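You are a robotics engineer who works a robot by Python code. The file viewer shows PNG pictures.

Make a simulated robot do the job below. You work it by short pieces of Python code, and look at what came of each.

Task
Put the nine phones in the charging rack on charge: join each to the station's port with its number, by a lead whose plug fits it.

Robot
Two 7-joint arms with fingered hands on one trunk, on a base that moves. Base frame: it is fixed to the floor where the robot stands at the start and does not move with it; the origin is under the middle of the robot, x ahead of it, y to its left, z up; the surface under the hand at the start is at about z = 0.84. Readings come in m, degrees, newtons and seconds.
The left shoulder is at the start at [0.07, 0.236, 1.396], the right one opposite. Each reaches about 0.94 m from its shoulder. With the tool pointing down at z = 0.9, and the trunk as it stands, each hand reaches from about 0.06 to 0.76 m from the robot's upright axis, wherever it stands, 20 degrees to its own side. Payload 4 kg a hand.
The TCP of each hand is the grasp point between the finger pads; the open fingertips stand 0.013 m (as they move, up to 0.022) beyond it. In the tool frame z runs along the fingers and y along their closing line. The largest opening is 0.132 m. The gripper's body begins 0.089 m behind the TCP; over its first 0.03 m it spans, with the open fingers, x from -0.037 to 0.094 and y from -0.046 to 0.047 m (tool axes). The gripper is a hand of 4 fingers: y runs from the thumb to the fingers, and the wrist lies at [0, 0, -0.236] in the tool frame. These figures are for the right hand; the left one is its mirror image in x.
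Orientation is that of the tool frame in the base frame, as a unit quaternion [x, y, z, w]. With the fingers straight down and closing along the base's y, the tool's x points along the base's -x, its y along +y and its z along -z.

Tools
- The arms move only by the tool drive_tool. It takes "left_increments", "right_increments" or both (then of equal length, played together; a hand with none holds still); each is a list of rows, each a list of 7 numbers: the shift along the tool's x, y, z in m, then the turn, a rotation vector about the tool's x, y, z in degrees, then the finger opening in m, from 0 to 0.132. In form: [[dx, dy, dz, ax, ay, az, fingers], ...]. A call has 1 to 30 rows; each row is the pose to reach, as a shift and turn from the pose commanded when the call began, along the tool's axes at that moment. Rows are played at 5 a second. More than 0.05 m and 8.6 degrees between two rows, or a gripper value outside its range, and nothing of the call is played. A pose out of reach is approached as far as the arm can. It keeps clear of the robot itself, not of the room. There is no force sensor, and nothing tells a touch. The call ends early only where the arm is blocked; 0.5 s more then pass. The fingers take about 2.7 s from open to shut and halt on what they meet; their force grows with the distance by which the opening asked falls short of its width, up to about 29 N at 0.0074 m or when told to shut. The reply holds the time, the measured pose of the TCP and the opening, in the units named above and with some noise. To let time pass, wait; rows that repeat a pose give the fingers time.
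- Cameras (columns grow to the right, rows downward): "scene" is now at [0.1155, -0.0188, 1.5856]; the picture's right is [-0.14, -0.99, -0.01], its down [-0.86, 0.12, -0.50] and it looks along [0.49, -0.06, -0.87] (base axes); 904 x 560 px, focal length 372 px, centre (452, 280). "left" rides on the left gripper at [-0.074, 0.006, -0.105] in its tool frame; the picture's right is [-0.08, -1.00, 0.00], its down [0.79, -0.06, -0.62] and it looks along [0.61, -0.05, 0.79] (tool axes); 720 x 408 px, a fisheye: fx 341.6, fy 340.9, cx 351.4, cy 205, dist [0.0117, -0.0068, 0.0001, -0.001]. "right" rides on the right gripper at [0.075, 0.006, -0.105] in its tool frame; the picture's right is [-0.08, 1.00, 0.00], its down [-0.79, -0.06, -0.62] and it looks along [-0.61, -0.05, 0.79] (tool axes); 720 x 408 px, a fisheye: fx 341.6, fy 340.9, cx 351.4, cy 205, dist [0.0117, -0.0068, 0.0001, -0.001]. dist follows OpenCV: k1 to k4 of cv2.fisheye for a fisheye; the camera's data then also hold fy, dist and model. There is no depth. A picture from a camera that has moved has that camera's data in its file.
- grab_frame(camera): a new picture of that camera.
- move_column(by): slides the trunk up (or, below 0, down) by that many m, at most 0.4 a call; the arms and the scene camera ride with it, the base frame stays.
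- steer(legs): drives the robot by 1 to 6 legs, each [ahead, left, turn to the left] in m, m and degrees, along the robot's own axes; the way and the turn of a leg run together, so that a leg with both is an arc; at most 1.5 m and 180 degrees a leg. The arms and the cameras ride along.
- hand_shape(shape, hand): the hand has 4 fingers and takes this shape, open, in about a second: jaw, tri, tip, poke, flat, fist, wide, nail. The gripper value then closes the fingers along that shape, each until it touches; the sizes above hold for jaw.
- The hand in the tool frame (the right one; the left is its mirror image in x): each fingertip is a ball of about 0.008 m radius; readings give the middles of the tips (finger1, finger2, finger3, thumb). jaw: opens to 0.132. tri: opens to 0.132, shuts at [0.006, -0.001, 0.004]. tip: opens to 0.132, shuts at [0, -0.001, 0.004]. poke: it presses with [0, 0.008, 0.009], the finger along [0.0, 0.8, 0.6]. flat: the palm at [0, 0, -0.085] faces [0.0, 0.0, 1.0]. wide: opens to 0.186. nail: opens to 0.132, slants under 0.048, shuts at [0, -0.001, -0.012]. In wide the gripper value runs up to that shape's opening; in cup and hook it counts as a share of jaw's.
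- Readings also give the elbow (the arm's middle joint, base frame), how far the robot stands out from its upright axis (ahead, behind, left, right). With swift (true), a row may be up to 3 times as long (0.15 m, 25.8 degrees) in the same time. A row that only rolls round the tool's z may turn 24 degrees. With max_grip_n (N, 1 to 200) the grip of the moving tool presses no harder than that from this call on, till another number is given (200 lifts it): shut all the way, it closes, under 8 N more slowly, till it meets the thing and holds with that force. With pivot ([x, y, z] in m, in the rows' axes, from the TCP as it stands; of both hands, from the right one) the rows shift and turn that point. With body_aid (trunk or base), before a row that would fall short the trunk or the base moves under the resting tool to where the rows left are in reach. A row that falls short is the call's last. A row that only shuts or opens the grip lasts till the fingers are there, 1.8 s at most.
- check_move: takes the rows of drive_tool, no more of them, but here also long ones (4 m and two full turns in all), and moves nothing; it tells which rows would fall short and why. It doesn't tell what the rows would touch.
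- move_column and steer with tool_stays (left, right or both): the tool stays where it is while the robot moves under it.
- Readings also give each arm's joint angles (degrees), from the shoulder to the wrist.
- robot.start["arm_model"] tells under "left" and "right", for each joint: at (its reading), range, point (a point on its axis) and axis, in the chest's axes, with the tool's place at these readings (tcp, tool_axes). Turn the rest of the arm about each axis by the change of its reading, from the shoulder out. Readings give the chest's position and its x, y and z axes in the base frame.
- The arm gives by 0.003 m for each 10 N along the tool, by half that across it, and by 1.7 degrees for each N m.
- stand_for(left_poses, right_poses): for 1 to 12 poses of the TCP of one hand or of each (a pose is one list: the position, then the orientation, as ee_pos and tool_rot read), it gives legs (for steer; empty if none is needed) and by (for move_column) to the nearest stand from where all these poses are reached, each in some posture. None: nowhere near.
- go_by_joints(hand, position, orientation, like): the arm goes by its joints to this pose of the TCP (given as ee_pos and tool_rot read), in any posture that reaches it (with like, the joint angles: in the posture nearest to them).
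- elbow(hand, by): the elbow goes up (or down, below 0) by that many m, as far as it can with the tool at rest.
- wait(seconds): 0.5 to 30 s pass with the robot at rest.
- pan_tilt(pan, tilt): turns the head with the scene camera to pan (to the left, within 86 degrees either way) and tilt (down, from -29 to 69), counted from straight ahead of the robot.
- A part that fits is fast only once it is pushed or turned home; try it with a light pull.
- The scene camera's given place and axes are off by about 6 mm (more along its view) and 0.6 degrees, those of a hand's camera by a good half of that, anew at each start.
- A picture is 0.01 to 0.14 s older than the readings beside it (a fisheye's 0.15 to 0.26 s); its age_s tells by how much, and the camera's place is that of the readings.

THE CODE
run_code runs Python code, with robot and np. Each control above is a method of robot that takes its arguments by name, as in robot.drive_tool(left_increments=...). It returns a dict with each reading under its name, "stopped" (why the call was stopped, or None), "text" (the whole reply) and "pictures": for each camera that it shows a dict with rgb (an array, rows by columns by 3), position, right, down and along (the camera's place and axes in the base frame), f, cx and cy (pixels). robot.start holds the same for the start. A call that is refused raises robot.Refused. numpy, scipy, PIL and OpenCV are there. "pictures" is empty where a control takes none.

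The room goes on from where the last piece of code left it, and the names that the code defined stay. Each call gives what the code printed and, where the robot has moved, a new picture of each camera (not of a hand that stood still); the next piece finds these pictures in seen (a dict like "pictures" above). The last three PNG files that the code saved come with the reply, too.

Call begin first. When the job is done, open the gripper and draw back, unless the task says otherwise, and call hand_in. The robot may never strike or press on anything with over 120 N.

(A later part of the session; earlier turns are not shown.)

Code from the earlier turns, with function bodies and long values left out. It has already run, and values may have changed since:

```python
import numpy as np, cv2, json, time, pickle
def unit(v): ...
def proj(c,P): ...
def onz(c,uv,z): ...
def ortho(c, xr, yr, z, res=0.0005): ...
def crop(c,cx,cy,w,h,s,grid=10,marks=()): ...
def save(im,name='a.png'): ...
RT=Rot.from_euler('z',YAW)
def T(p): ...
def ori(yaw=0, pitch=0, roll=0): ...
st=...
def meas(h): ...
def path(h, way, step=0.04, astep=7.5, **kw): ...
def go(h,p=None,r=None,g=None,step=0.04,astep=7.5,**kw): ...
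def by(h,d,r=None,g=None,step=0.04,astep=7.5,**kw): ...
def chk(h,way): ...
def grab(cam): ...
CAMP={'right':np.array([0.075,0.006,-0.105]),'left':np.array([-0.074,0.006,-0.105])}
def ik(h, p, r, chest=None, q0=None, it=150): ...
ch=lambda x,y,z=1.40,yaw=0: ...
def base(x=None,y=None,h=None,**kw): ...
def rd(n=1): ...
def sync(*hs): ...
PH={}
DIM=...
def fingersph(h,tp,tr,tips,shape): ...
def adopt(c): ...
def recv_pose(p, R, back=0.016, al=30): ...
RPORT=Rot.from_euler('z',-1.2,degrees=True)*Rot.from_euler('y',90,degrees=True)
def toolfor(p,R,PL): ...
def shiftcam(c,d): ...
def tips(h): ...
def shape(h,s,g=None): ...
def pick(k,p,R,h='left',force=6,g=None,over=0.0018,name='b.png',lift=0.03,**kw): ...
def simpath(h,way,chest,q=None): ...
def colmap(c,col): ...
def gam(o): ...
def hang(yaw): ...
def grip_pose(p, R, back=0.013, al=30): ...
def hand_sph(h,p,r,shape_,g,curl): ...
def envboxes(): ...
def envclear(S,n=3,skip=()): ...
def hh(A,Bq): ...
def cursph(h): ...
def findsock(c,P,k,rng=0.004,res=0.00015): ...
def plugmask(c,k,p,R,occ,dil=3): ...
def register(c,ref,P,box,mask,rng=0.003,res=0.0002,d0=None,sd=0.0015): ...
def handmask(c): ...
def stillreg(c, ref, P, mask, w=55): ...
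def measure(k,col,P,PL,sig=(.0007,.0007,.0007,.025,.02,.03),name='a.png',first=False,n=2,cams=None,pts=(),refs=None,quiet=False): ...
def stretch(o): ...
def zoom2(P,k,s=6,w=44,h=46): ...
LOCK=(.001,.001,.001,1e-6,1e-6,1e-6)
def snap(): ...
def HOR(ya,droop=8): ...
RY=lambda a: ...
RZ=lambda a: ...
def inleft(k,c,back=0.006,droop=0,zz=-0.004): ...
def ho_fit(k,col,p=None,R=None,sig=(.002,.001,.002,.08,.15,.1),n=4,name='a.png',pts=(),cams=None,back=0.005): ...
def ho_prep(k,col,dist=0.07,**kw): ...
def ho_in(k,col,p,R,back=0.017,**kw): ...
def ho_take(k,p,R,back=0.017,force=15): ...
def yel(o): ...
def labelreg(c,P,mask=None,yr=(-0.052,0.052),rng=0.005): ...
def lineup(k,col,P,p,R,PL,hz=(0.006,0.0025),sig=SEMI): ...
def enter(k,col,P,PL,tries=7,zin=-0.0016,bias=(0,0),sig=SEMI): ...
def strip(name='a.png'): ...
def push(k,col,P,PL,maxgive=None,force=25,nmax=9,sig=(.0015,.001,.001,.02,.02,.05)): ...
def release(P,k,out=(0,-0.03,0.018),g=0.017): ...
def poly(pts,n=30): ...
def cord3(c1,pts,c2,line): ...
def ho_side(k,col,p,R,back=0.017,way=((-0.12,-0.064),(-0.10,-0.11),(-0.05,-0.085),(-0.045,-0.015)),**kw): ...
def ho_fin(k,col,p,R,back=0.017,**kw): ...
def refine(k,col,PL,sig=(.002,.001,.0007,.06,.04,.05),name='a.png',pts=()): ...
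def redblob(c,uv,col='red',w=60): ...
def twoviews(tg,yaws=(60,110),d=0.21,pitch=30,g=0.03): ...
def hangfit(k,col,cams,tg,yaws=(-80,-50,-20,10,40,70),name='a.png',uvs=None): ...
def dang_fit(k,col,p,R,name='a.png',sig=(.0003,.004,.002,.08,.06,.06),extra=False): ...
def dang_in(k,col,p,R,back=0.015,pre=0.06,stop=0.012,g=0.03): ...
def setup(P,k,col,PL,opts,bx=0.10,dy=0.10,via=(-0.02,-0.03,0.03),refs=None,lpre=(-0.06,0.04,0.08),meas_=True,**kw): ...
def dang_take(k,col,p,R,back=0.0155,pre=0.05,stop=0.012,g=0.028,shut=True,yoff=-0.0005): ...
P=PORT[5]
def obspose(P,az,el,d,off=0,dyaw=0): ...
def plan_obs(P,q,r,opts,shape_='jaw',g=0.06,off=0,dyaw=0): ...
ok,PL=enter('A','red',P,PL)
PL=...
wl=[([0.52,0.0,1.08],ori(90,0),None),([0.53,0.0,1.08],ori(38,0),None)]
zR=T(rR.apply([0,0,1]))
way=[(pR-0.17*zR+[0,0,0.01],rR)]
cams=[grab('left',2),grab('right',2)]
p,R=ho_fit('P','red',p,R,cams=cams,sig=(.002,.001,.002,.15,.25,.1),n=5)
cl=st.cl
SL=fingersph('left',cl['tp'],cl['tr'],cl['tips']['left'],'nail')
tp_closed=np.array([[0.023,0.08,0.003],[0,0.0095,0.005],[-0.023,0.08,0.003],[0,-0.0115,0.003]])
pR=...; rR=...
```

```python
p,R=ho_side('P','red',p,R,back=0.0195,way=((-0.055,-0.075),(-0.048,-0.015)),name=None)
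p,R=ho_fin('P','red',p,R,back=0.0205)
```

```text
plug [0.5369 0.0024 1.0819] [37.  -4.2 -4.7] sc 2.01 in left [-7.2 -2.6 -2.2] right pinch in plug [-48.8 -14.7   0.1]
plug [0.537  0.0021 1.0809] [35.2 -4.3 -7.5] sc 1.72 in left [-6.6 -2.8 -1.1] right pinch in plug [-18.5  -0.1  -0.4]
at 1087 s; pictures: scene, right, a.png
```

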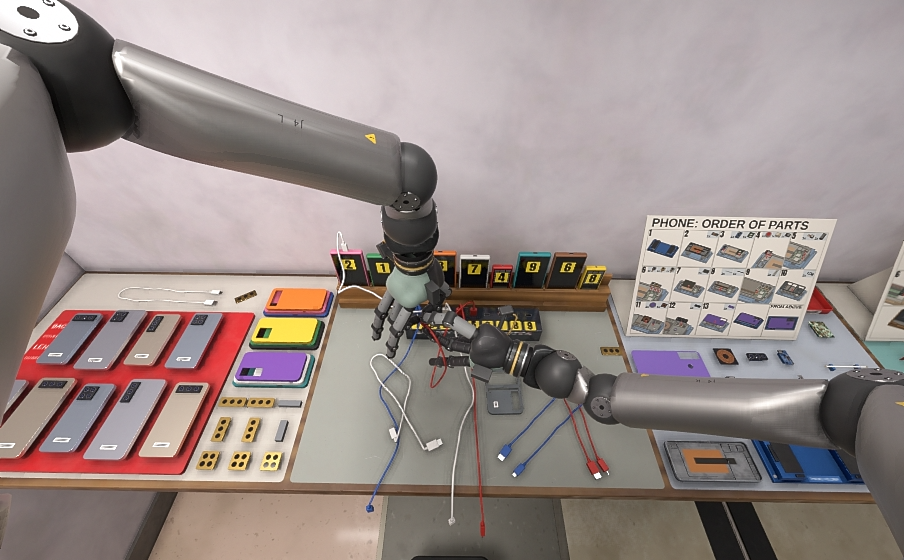

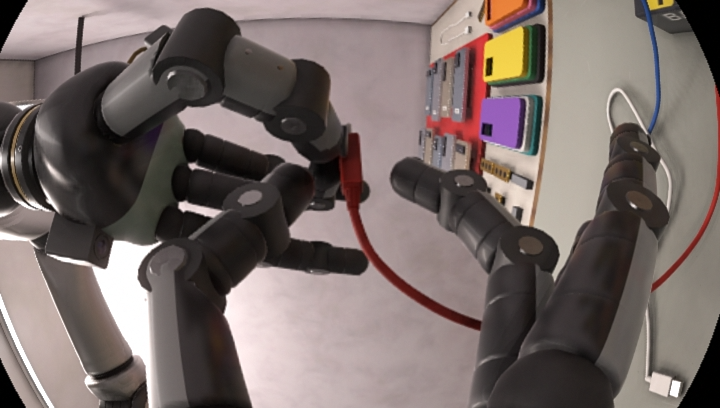

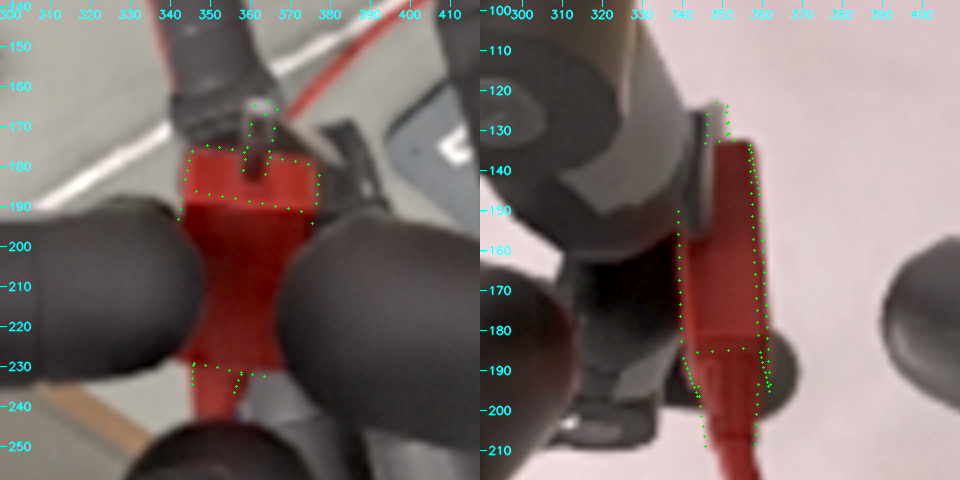

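```python
PL=ho_take('P',p,R,back=0.0185)
PL=refine('P','red',PL,sig=(.002,.0015,.001,.1,.05,.02))
```

```text
(0.001, [[23, 81, 2], [0, 8, 6], [-22, 86, 1], [0, -11, 4]])
sc 1.13 pinch/plug [-17.6   1.4  -0.3] turn [0.2 0.4 0.1] axis in tool [ 0.53 -0.02  0.85]
at 1095 s; pictures: scene, right, left, a.png
```

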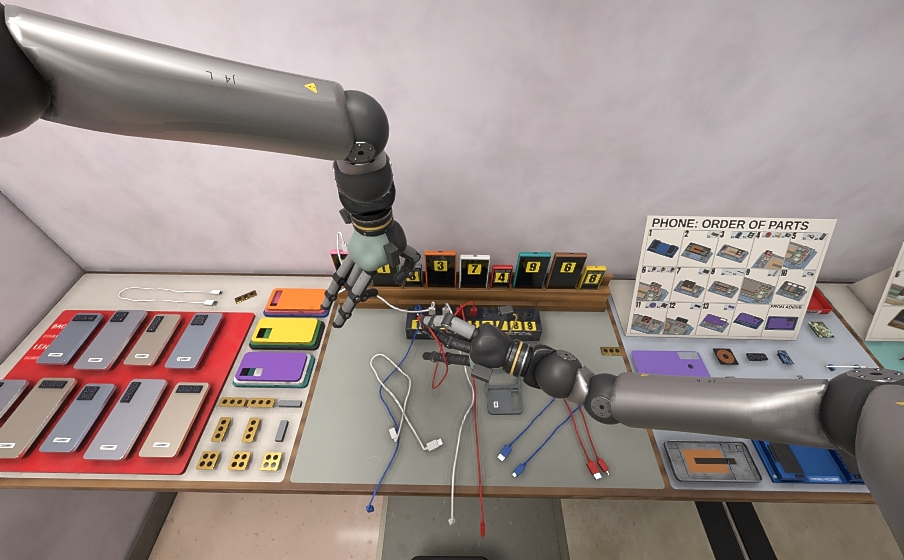

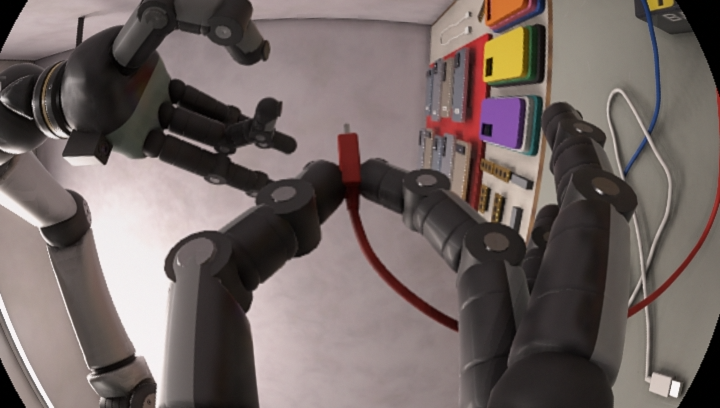

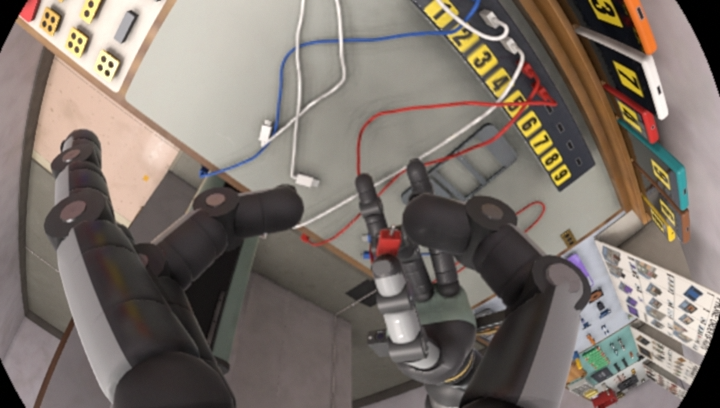

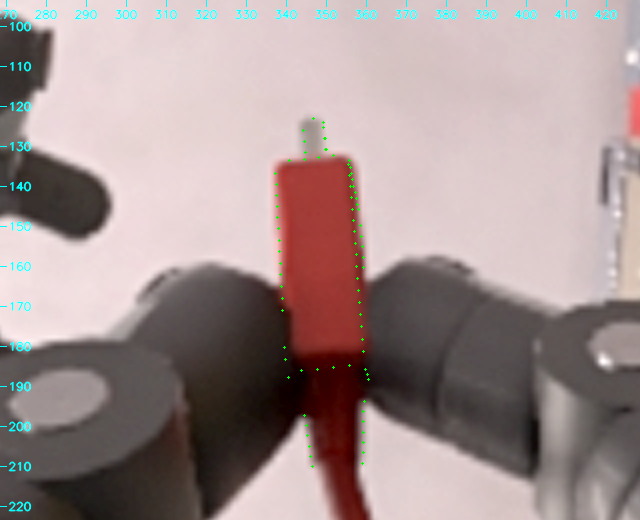

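```python
P=PH[5]; k='P'
src='''
def los(cp,P,skip=()):
    pts=np.linspace(np.asarray(P)+unit(cp-P)*0.012,cp,40); return envclear((pts,np.zeros(len(pts))),1,skip)
def loshand(cp,P,S):
    pts=np.linspace(np.asarray(P),cp,60); return hh((pts,np.zeros(len(pts))),S)
'''
exec(src); open('lib22.py','a').write(src)
for yw in (-35,-25,0,20,25,30,35):
    q,r=toolfor(P,hang(yw),PL); S=hand_sph('right',q,r,'tip',0.003,1); S2=hand_sph('right',q,r,'tip',0.015,None); cp=q+T(r.apply(CAMP['right']))
    print(yw,envclear(S,2,('ph5',)),envclear(S2,1,('ph5',)),'los',los(cp+[0,0,0.009],P,('ph5',)),[ik('right',q,r,ch(bx,P[1]+0.09,1.4),q0=[85,30,-105,70,-50,20,-50],it=60)[1:] for bx in (0.14,0.18)])
```

```text
-35 [(3, 'ph3'), (20, 'ph1')] [(7, 'ph3')] los [(14, 'ph3')] [(0.0, 39), (0.0, 39)]
-25 [(9, 'ph3'), (21, 'ph1')] [(12, 'ph3')] los [(9, 'ph3')] [(0.0, 38), (0.0, 39)]
0 [(15, 'ph3'), (19, 'ph7')] [(15, 'ph3')] los [(-5, 'ph3')] [(0.0, 35), (0.0, 35)]
20 [(8, 'wall'), (11, 'ph3')] [(8, 'wall')] los [(4, 'ph3')] [(0.0, 31), (0.0, 31)]
25 [(-5, 'wall'), (8, 'ph3')] [(-5, 'wall')] los [(6, 'ph3')] [(0.0, 27), (0.0, 30)]
30 [(-17, 'wall'), (5, 'ph3')] [(-17, 'wall')] los [(9, 'ph3')] [(0.0, 22), (0.0, 29)]
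35 [(-29, 'wall'), (2, 'ph3')] [(-29, 'wall')] los [(12, 'ph3')] [(0.0, 16), (0.0, 26)]
at 1095 s; pictures: none, as the robot has not moved
```

```python
src='''
st.cords={2:poly([(0.772,0.193,1.05),(0.76,0.19,1.09),(0.70,0.18,1.04),(0.67,0.19,0.96),(0.69,0.15,0.96),(0.68,0.07,0.93),(0.68,0.0,0.94)],6)}
def search_obs(P,k,q,r,bxy,azs=range(100,235,10),els=(18,26,34,42),ds=(0.24,0.26,0.28,0.30),skip=(),shape_='jaw',g=0.06,off=0,top=12):
    SR=[hand_sph('right',q+[0,0,dz],r,'tip',0.003,1) for dz in (0,-0.013)]; SO=hand_sph('right',q-[0,0,0.015+DIM[k]['l']],r,'tip',0.016,None)
    cr=q+T(r.apply(CAMP['right'])); a0=np.degrees(np.arctan2(*(cr-P)[[1,0]])); C=np.vstack(list(st.cords.values())); C=(C,np.full(len(C),0.002)); out=[]
    for az in azs:
        for el in els:
            for d in ds:
                pl,rl=obspose(P+[0,0,0.012],az,el,d,off); SL=hand_sph('left',pl,rl,shape_,g,1); m=min(hh(SL,S) for S in SR+[SO]); e=envclear(SL,1)[0][0]
                if m<15 or e<12: continue
                cp=pl+T(rl.apply(CAMP['left'])); v=min(loshand(cp,P+[0,0,0.003],S) for S in SR); v2=los(cp,P,skip)[0][0]
                if v>=3 and v2>=2: out.append((az,el,d,m,e,v,v2,hh(SL,C),loshand(cp,P,C),round(abs(np.sin(np.radians(az-a0))),2),ik('left',pl,rl,ch(*bxy,1.4),it=50)[1:]))
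                break
    print('az el d hands env los_hand los_env cord los_cord sin ik')
    for o in out: print(o)
'''
exec(src); open('lib22.py','a').write(src)
st.Rt=hang(-25); q,r=toolfor(P+[0,0,0.024],st.Rt,PL)
search_obs(P,'P',q,r,(0.14,P[1]+0.06),skip=('ph5',),els=(20,32))
```

```text
az el d hands env los_hand los_env cord los_cord sin ik
(120, 20, 0.28, 20, 12, 12, 13, 14, 10, np.float64(0.86), (0.0, 37))
(120, 32, 0.28, 27, 14, 8, 12, -9, 34, np.float64(0.86), (0.0, 30))
(130, 20, 0.3, 32, 53, 5, 18, -1, 36, np.float64(0.94), (0.0, 27))
(150, 20, 0.28, 28, 86, 10, 28, 24, 74, np.float64(1.0), (0.0, 24))
(160, 32, 0.28, 30, 102, 7, 32, 54, 88, np.float64(0.99), (0.0, 23))
(190, 20, 0.26, 16, 80, 9, 31, 79, 72, np.float64(0.77), (0.0, 7))
(200, 20, 0.28, 21, 88, 14, 28, 96, 72, np.float64(0.64), (0.0068, 0))
(200, 32, 0.3, 25, 103, 6, 28, 133, 84, np.float64(0.64), (0.0, 5))
(210, 20, 0.3, 15, 92, 15, 24, 112, 72, np.float64(0.5), (0.0763, 0))
at 1095 s; pictures: none, as the robot has not moved
```

```python
pl,rl=obspose(P+[0,0,0.012],150,20,0.28); print(pl); sync()
go('left',[0.50,0.16,1.14],ori(70,0),step=0.03); shape('left','jaw',0.06)
w=[([0.60,0.0,1.11],r,None)]; print(chk('right',w)[:40]); path('right',w,step=0.02,astep=6)
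go('left',pl+[-0.10,0.06,0.04],rl,step=0.03)
print(base(0.14,P[1]+0.06,0,tool_stays='both')); sync()
w=[(q+[-0.05,0,0.06],r,None),(q+[-0.005,0,0.035],r,None),(q,r,None)]; print(chk('right',w)[:40]); path('right',w,step=0.012)
print(chk('left',[(pl,rl)])[:40]); go('left',pl,rl,step=0.02); adopt(look('right'))
p,R,PL=measure('P','red',P,PL,sig=(.0015,.002,.001,.12,.04,.08),first=True,n=4)
```

```text
[0.6462 0.1164 1.0378]
every row is in reach
right fingertips a
[ 0.1376  0.0921 -0.4   ]
every row is in reach
right fingertips a
every row is in reach
left fingertips at
l 0.38 [0. 0.] r 0.81 [ 1.4 -2.3]  | sc 1.69 tip [ 1.5  0.1 13.6] rot [-6.6  1.6  1.3] pinch/plug [-19.3  -2.3  -0.5] give [-0.6  0.2 -0.5]
at 1122 s; pictures: scene, right, left, a.png
```

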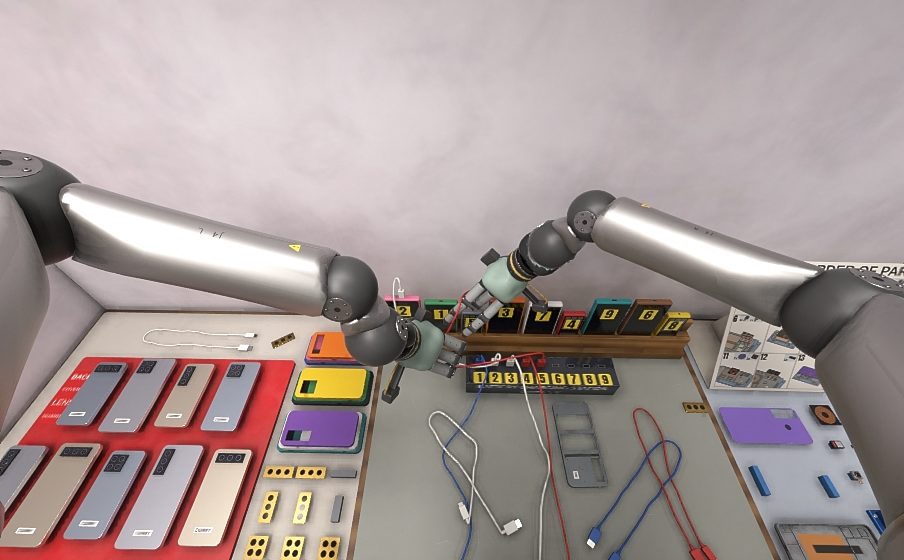

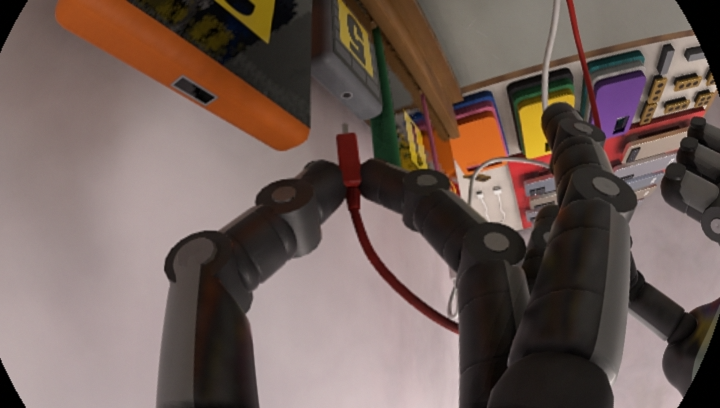

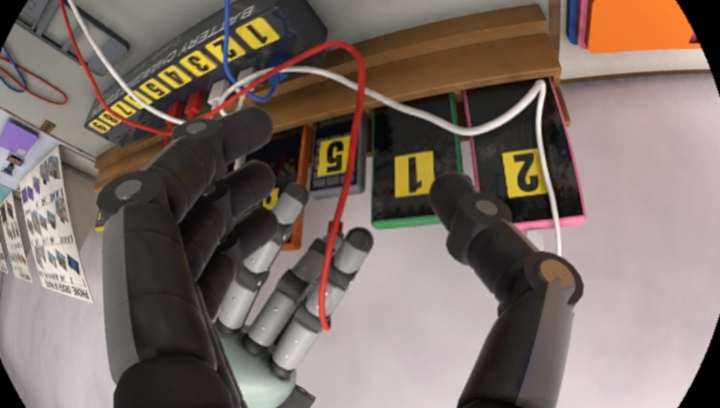

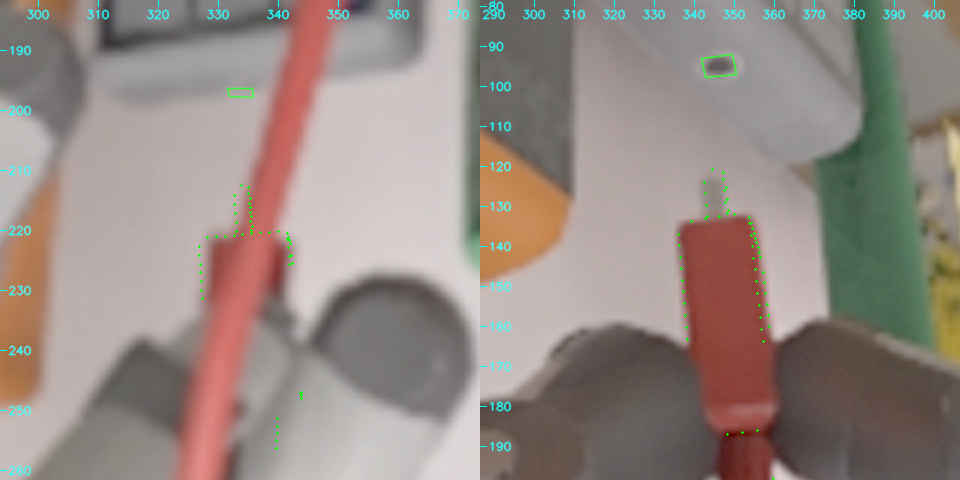

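```python
search_obs(P,'P',q,r,(0.14,P[1]+0.06),skip=('ph5',),els=(28,33,38),azs=(124,128,132,160,164,168,186,192),ds=(0.25,0.26,0.27,0.28,0.29,0.30))
pl,rl=obspose(P+[0,0,0.012],162,32,0.275); sync('left'); go('left',pl,rl,step=0.012)
p,R,PL2=measure('P','red',P,PL,sig=(.0015,.002,.001,.12,.04,.08),first=True,n=4)
```

```text
az el d hands env los_hand los_env cord los_cord sin ik
(124, 28, 0.28, 22, 20, 9, 15, -7, 32, np.float64(0.9), (0.0, 35))
(124, 33, 0.27, 16, 18, 7, 15, -6, 42, np.float64(0.9), (0.0, 31))
(124, 38, 0.28, 24, 29, 5, 15, 3, 52, np.float64(0.9), (0.0, 28))
(128, 28, 0.28, 20, 30, 6, 17, -9, 39, np.float64(0.93), (0.0, 34))
(128, 33, 0.28, 23, 32, 5, 17, -1, 49, np.float64(0.93), (0.0, 30))
(128, 38, 0.28, 23, 36, 5, 17, 8, 58, np.float64(0.93), (0.0, 27))
(132, 38, 0.28, 24, 43, 3, 19, 13, 64, np.float64(0.95), (0.0, 27))
(160, 28, 0.27, 20, 92, 6, 31, 46, 85, np.float64(0.99), (0.0, 24))
(160, 33, 0.27, 19, 92, 7, 32, 50, 88, np.float64(0.99), (0.0, 24))
(160, 38, 0.27, 18, 92, 5, 31, 55, 91, np.float64(0.99), (0.0, 23))
(164, 33, 0.27, 17, 97, 6, 33, 58, 88, np.float64(0.97), (0.0, 23))
(164, 38, 0.27, 15, 95, 5, 33, 62, 91, np.float64(0.97), (0.0, 23))
(168, 38, 0.28, 23, 103, 6, 34, 75, 90, np.float64(0.95), (0.0, 22))
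(192, 28, 0.27, 17, 83, 3, 30, 102, 81, np.float64(0.74), (0.0, 9))
l 0.59 [0. 0.] r 0.81 [ 0.2 -2.6]  | sc 1.61 tip [ 2.7  2.1 13.5] rot [ 0.5 -2.3  1.8] pinch/plug [-19.4  -0.8  -0.4] give [ 1.2 -0.1  0.6]
at 1124 s; pictures: scene, left, a.png
```

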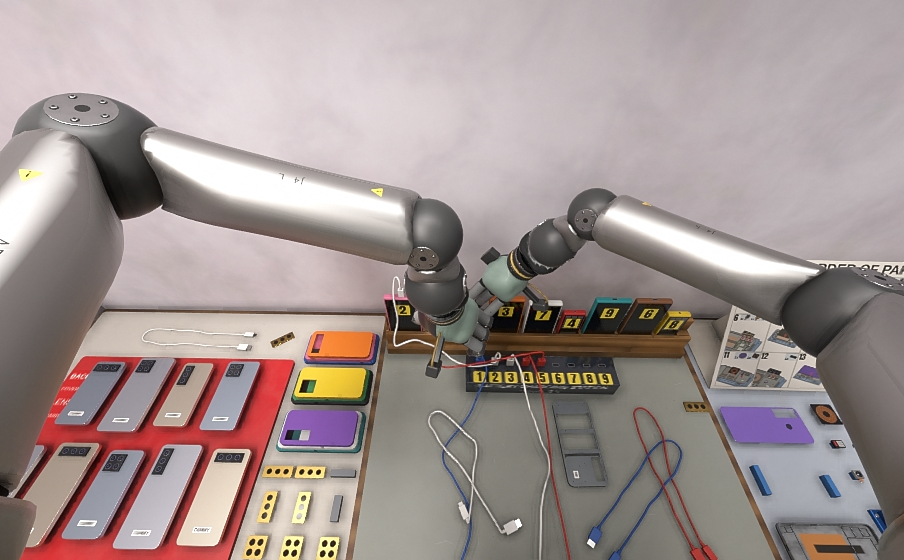

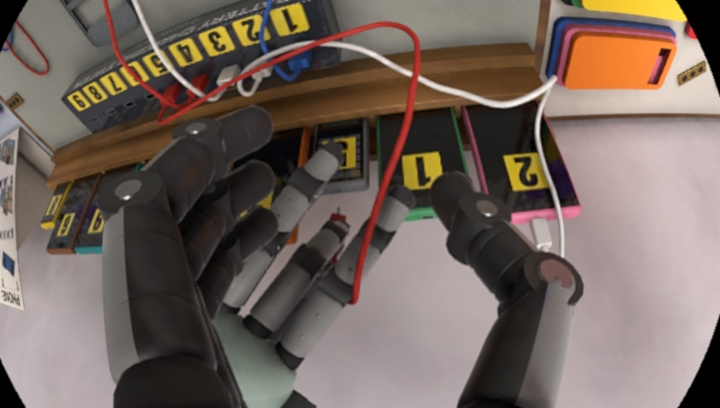

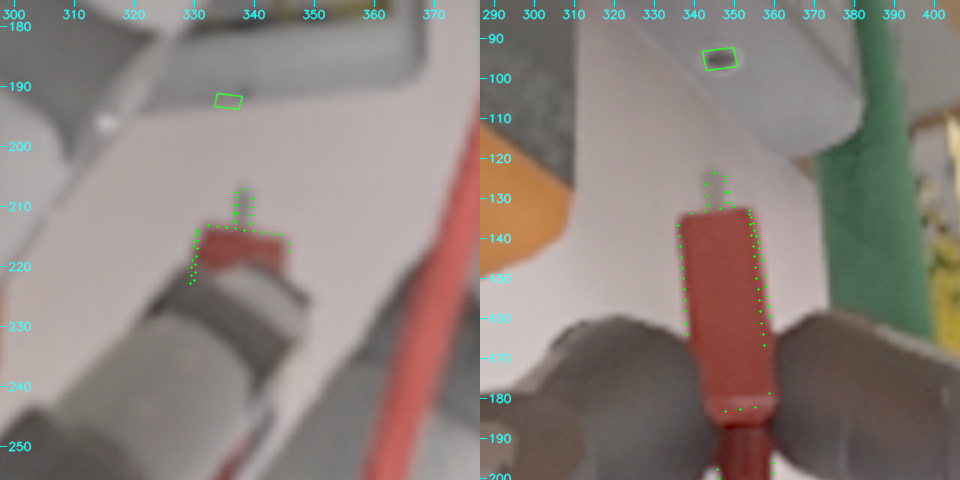

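```python
cl=grab('left',6); cr=grab('right',3)
def phoneline(c,P,w,t=0.014): return proj(c,P+RPORT.apply(np.array([[0,-w/2,-t/2],[0,w/2,-t/2],[0,w/2,t/2],[0,-w/2,t/2],[0,-w/2,-t/2]])))
o=crop(cl,342,195,70,56,12,5); g=o.astype(np.float32).mean(2); o2=np.dstack([np.clip((g-60)/100,0,1)*255]*3).astype(np.uint8)
save(np.hstack([o,o2]),'a.png')
Q,s=findsock(cr,P,'P',0.005); crs=shiftcam(cr,P-Q); print(Q,s)
o=ortho(crs,(P[0]-0.015,P[0]+0.015),(P[1]-0.032,P[1]+0.032),P[2],0.00008); o=stretch(o); cv2.drawMarker(o,(400,187),(0,255,0),cv2.MARKER_CROSS,9,1); save(o,'b.png')
```

```text
[0.7683 0.0414 0.9799] 0.8032612800598145
at 1124 s; pictures: a.png, b.png
```

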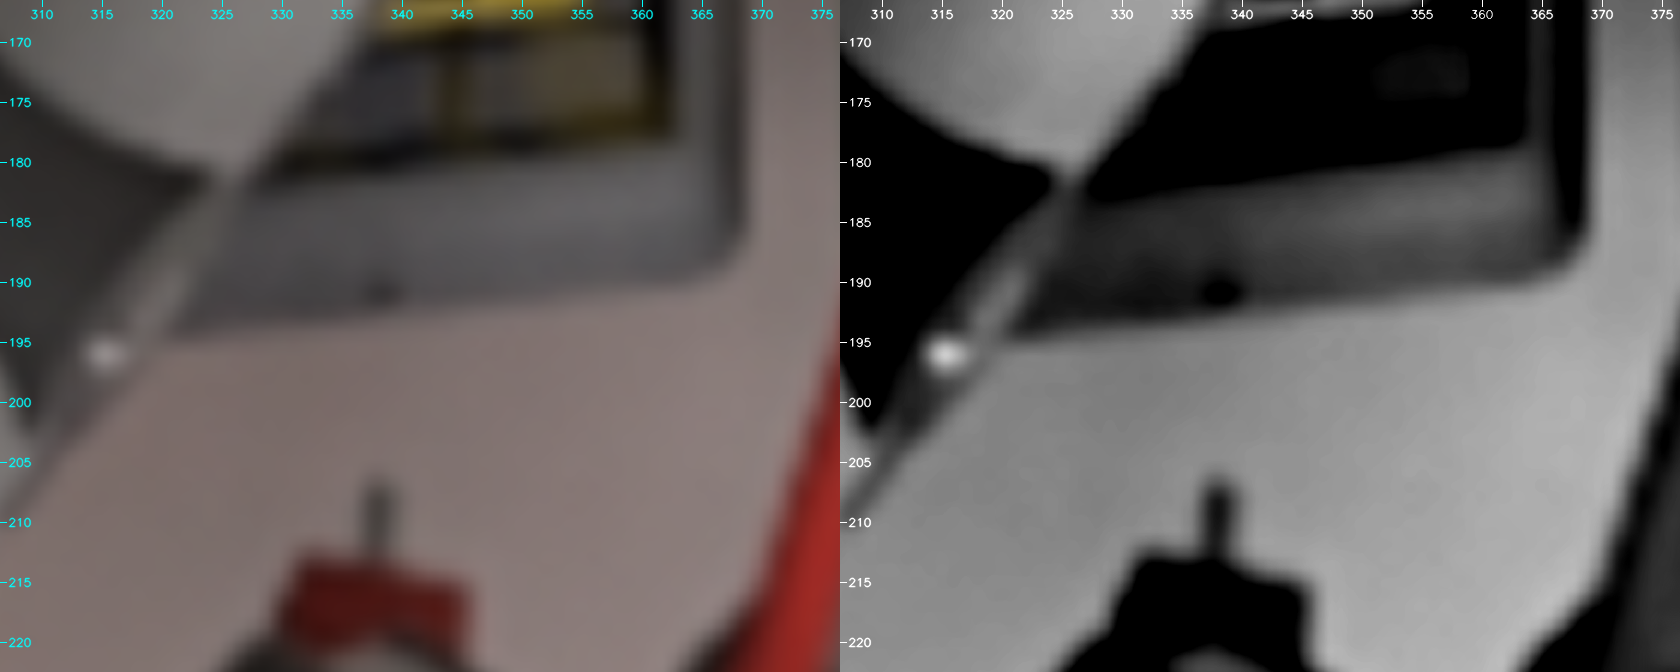

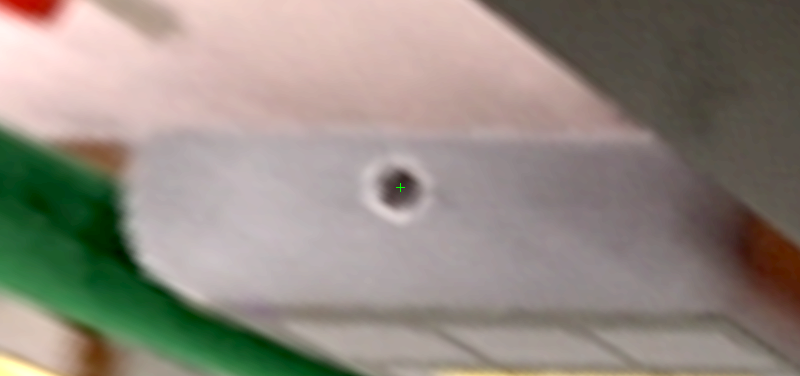

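```python
src='''
_findsock=findsock if 'sockuv' not in findsock.__code__.co_names else _findsock
st.sockuv={}
def findsock(c,P,k,rng=0.004,res=0.00015):
    uv=st.sockuv.get(c.get('name'))
    if uv is not None: return onz(c,np.asarray(uv,float),P[2]),0.99
    return _findsock(c,P,k,rng,res)
'''
exec(src); open('lib22.py','a').write(src)
for k_ in 'CMP': DIM[k_]['L']=0.0212
st.sockuv={'left':(338.2,190.9)}
p,R,PL=measure('P','red',P,PL,sig=(.0015,.002,.001,.12,.04,.08),first=True,n=4,pts=[(0,[0.009,0,0],(338,206.5))],name='b.png'); st.sockuv={}
p,R,PL=lineup('P','red',P,p,R,PL); strip()
```

```text
l 0.99 [ 1.7 -3.1] r 0.81 [ 0.1 -3. ]  | sc 1.49 tip [ 1.5  0.  15.3] rot [ 0.7 -2.5  1.6] pinch/plug [-19.   -0.2  -0.3] give [1.1 0.1 0.7]
du [0.1 0.1] l 0.93 [ 1.5 -3.1] r 0.90 [ 1.4 -2.3]  | sc 1.54 tip [0.5 0.1 6.8] rot [ 2.  -1.1  0.3] pinch/plug [-18.7   0.6  -0.3] give [ 1.  -0.   0.2]
du [-0.1 -0.2] l 0.93 [ 2.  -3.1] r 0.80 [ 0.7 -2.8]  | sc 1.46 tip [0.4 0.8 2.7] rot [ 2.  -1.3  0.4] pinch/plug [-19.1   0.1  -0.3] give [ 1.  -0.3  1.2]
at 1127 s; pictures: scene, right, b.png, a.png
```

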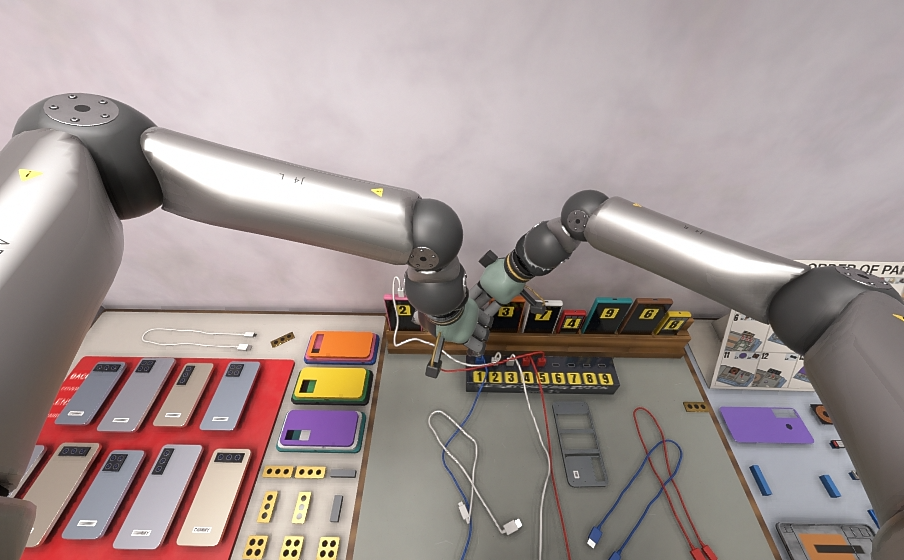

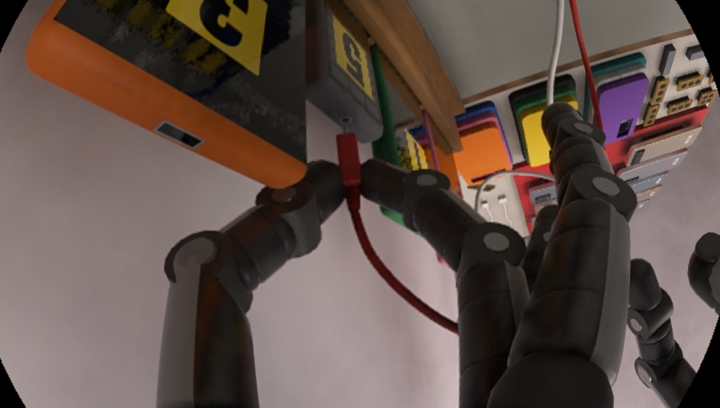

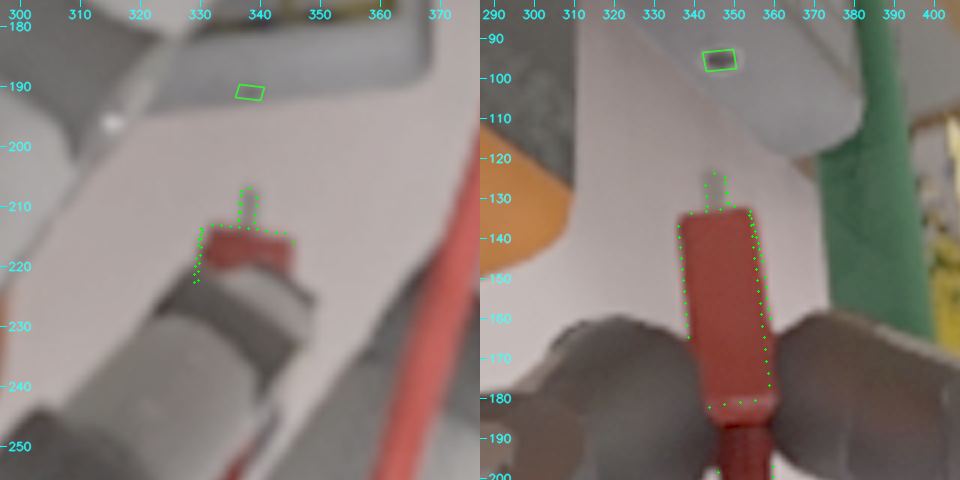

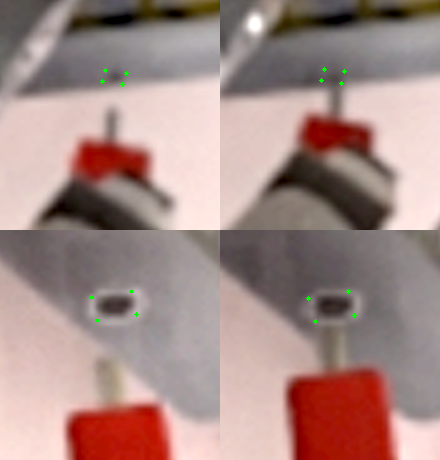

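```python
src='''
def enterP(k,col,P,PL,tries=6,zin=-0.0016,sig=LOCK):
    load=0
    for i in range(tries):
        x,y,z=st.tip
        if z<zin and load>0: return True,PL
        if load==0: d=[-0.8*x,-0.8*y,-(max(z,0)+0.0018)]; load=0.0018; what='down'
        elif np.hypot(x,y)>0.0006 and load<0.004: d=[-x,-y,-0.0003]; load+=0.0003; what='slide'
        elif load>=0.004:
            by('right',[0,0,load+0.002]); load=0; measure(k,col,P,PL,sig=sig,name=None,n=2); st.ims.append(zoom2(P,k,5)); print('  lifted'); continue
        else: d=[-0.5*x,-0.5*y,-0.0014]; load+=0.0014; what='press'
        by('right',d); print('  ',what,np.round(np.array(d)*1000,1),end=' ')
        measure(k,col,P,PL,sig=sig,name=None,n=2); st.ims.append(zoom2(P,k,5))
    return st.tip[2]<zin and load>0,PL
'''
exec(src); open('lib22.py','a').write(src)
ok,PL=enterP('P','red',P,PL,tries=4); print(ok); strip()
```

```text
down [-0.3 -0.6 -4.5] du [-0.   0.1] l 0.88 [ 1.6 -3. ] r 0.60 [-1.2 -0.3]  | sc 1.03 tip [-3.6  1.8  1.9] rot [ 1.5 -1.1  0.3] pinch/plug [-17.5  -1.6  -0.4] give [-0.7 -0.6  2.2]
   slide [ 3.6 -1.8 -0.3] du [-0.1  0.6] l 0.84 [ 0.3 -3.3] r 0.66 [-1.8 -1.1]  | sc 1.15 tip [-3.8 -0.2  1.1] rot [ 1.5 -0.9  0.4] pinch/plug [-17.5   1.4   0.8] give [-1.2  2.2  2.7]
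   slide [ 3.8  0.2 -0.3] du [-0.1  0.5] l 0.88 [-0.6 -2.2] r 0.40 [ 0.1 -3. ]  | sc 1.20 tip [ 1.6 -0.1 -1. ] rot [ 1.5 -0.8  0.4] pinch/plug [-17.5   1.8   1.4] give [-2.3  2.   2.1]
   slide [-1.6  0.1 -0.3] du [-0.1  0.5] l 0.86 [-0.6 -2.1] r 0.40 [ 0.1 -3. ]  | sc 1.24 tip [ 1.   0.3 -0.5] rot [ 1.5 -0.8  0.4] pinch/plug [-17.7   1.7   1.4] give [-0.6  2.1  2.8]
False
at 1131 s; pictures: scene, right, a.png
```

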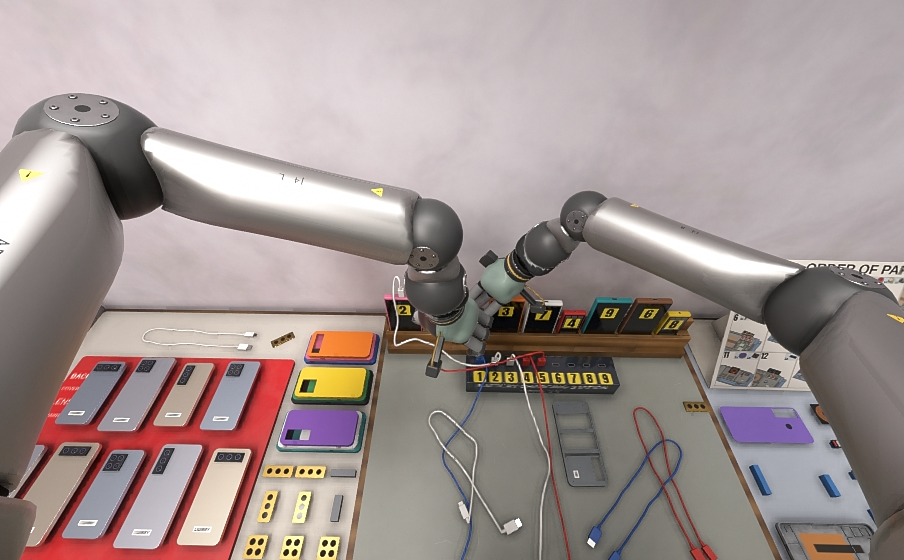

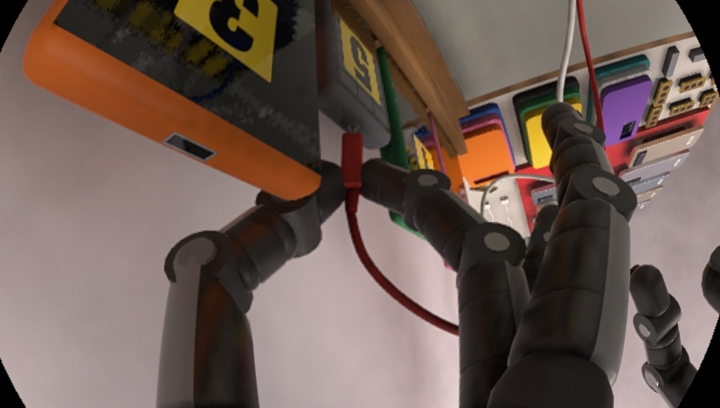

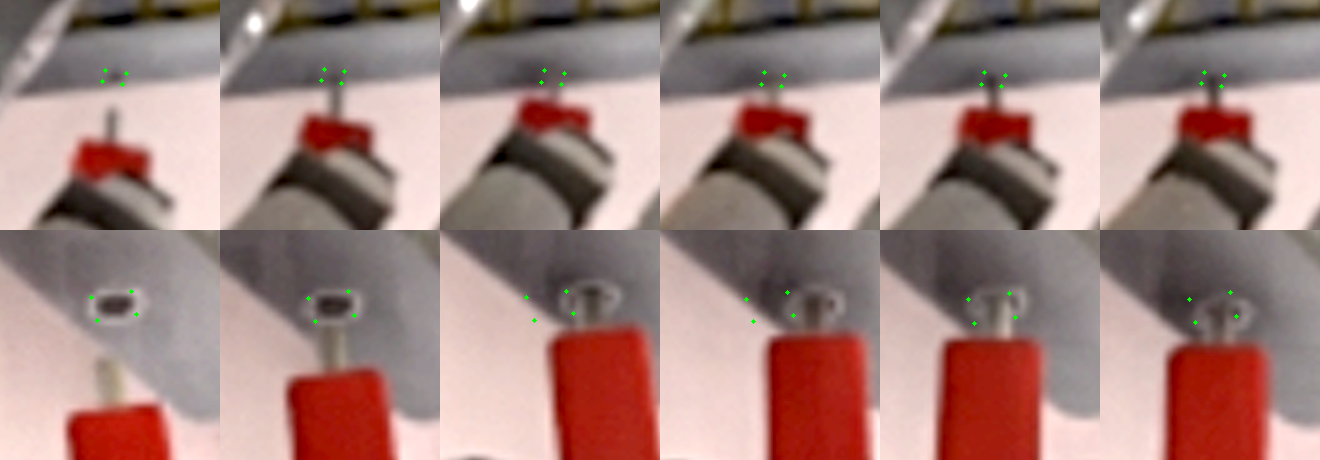

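```python
st.ims=[]
def raw2(P,s=6,w=50,h=60):
    rd(); cs=[grab(h_,3) for h_ in ('left','right')]; st.cs=cs
    return np.vstack([stretch(crop(cs[0],338,198,w,h*0.7,s,10)),stretch(crop(cs[1],349,145,w,h*1.6,s,10))])
st.ims.append(raw2(P))
by('right',[-0.003,0.001,0]); st.ims.append(raw2(P))
by('right',[-0.0028,0.0007,0]); st.ims.append(raw2(P)); print(np.round(T(meas('right')[0]-st.cmd['right'][0])*1000,1),tips('right'))
strip()
```

```text
Traceback (most recent call last):
  File "code166", line 5, in <module>
    st.ims.append(raw2(P))
                  ~~~~^^^
  File "code166", line 4, in raw2
    return np.vstack([stretch(crop(cs[0],338,198,w,h*0.7,s,10)),stretch(crop(cs[1],349,145,w,h*1.6,s,10))])
                              ~~~~^^^^^^^^^^^^^^^^^^^^^^^^^^^^
TypeError: 'float' object cannot be interpreted as an integer
at 1131 s; pictures: scene
```

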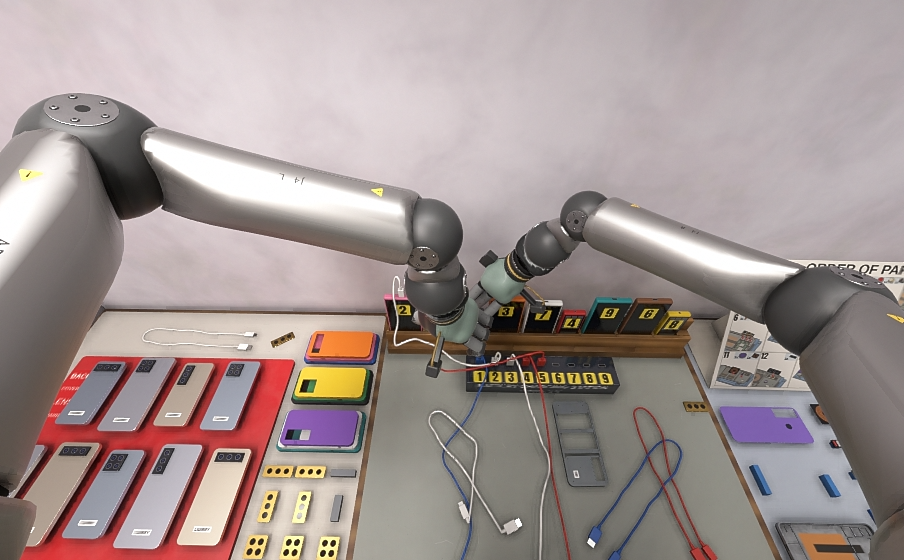

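```python
def raw2(P,s=6,ul=(338,198),ur=(349,150)):
    rd(); cs=[grab(h_,3) for h_ in ('left','right')]; st.cs=cs
    return np.vstack([stretch(crop(cs[0],*ul,50,44,s,10)),stretch(crop(cs[1],*ur,50,96,s,10))])
st.ims=[raw2(P)]
by('right',[-0.003,0.001,0]); st.ims.append(raw2(P))
by('right',[-0.0028,0.0007,0]); st.ims.append(raw2(P)); print(np.round(T(meas('right')[0]-st.cmd['right'][0])*1000,1),tips('right'))
strip()
```

```text
[1.1 2.  2.5] (0.0011, [[24, 79, 4], [0, 8, 5], [-22, 87, 0], [0, -11, 4]])
at 1134 s; pictures: scene, right, a.png
```

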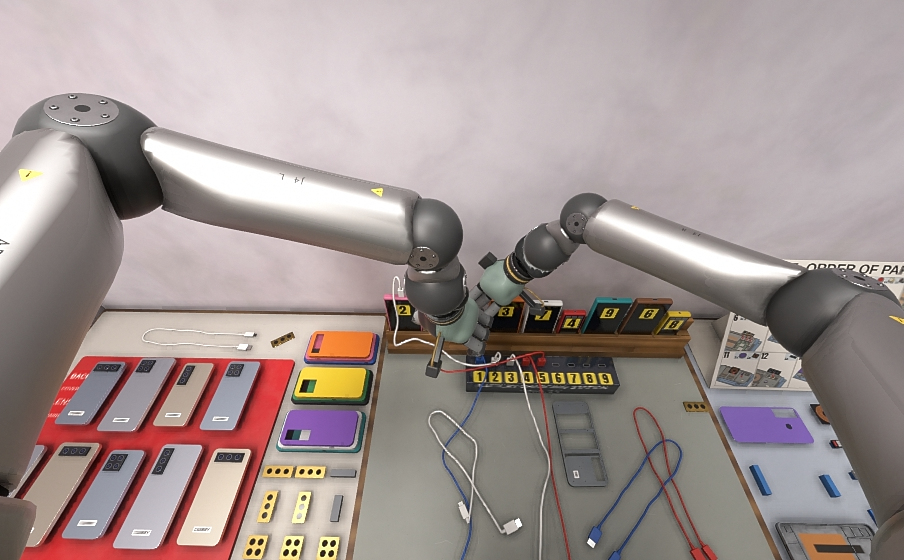

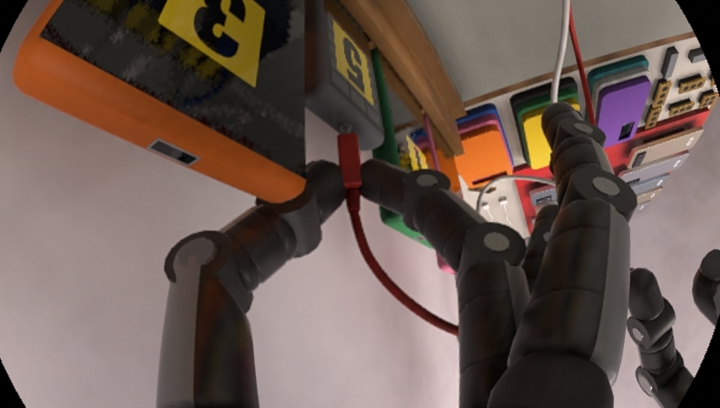

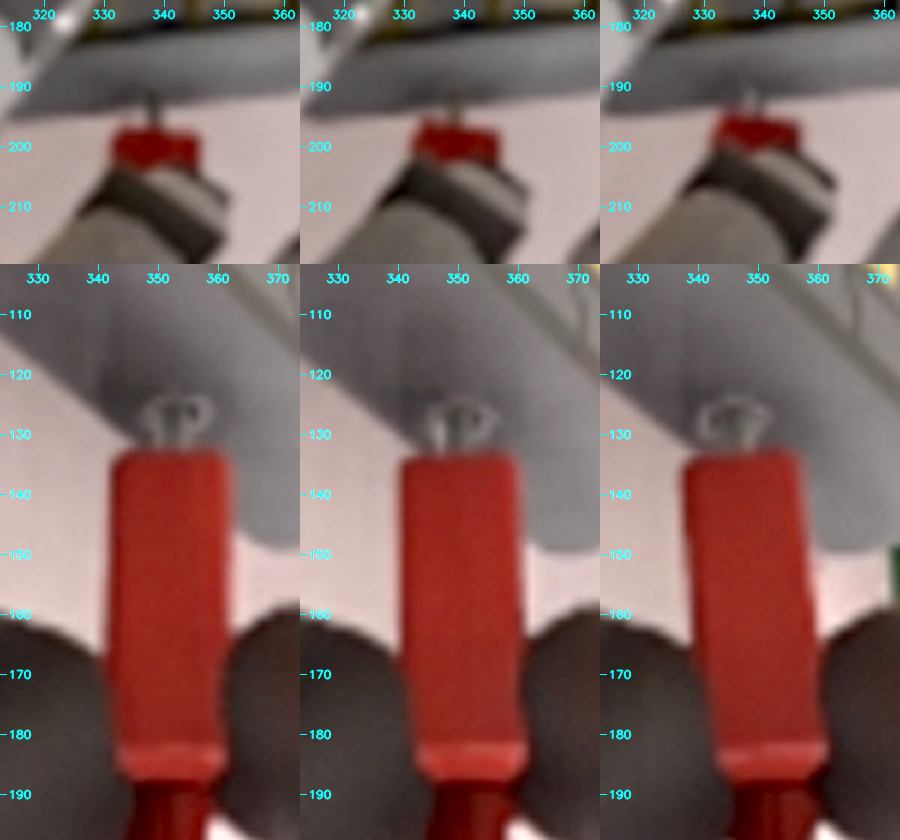

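```python
st.ims=[]
for i in range(5):
    by('right',[0,0,-0.0017],max_grip_n=25); st.ims.append(raw2(P)); gv=T(meas('right')[0]-st.cmd['right'][0])-st.g0; print(np.round(gv*1000,1),T(meas('right')[0]))
    if gv[2]>0.006: break
strip()
```

```text
[-0.  3.  3.] [0.7666 0.0418 1.0092]
[0.5 1.7 2.1] [0.7671 0.0405 1.0066]
[0.7 2.  3.6] [0.7673 0.0408 1.0064]
[1.7 2.6 1.4] [0.7683 0.0414 1.0025]
[1.8 1.9 3. ] [0.7684 0.0407 1.0024]
at 1139 s; pictures: scene, right, a.png
```

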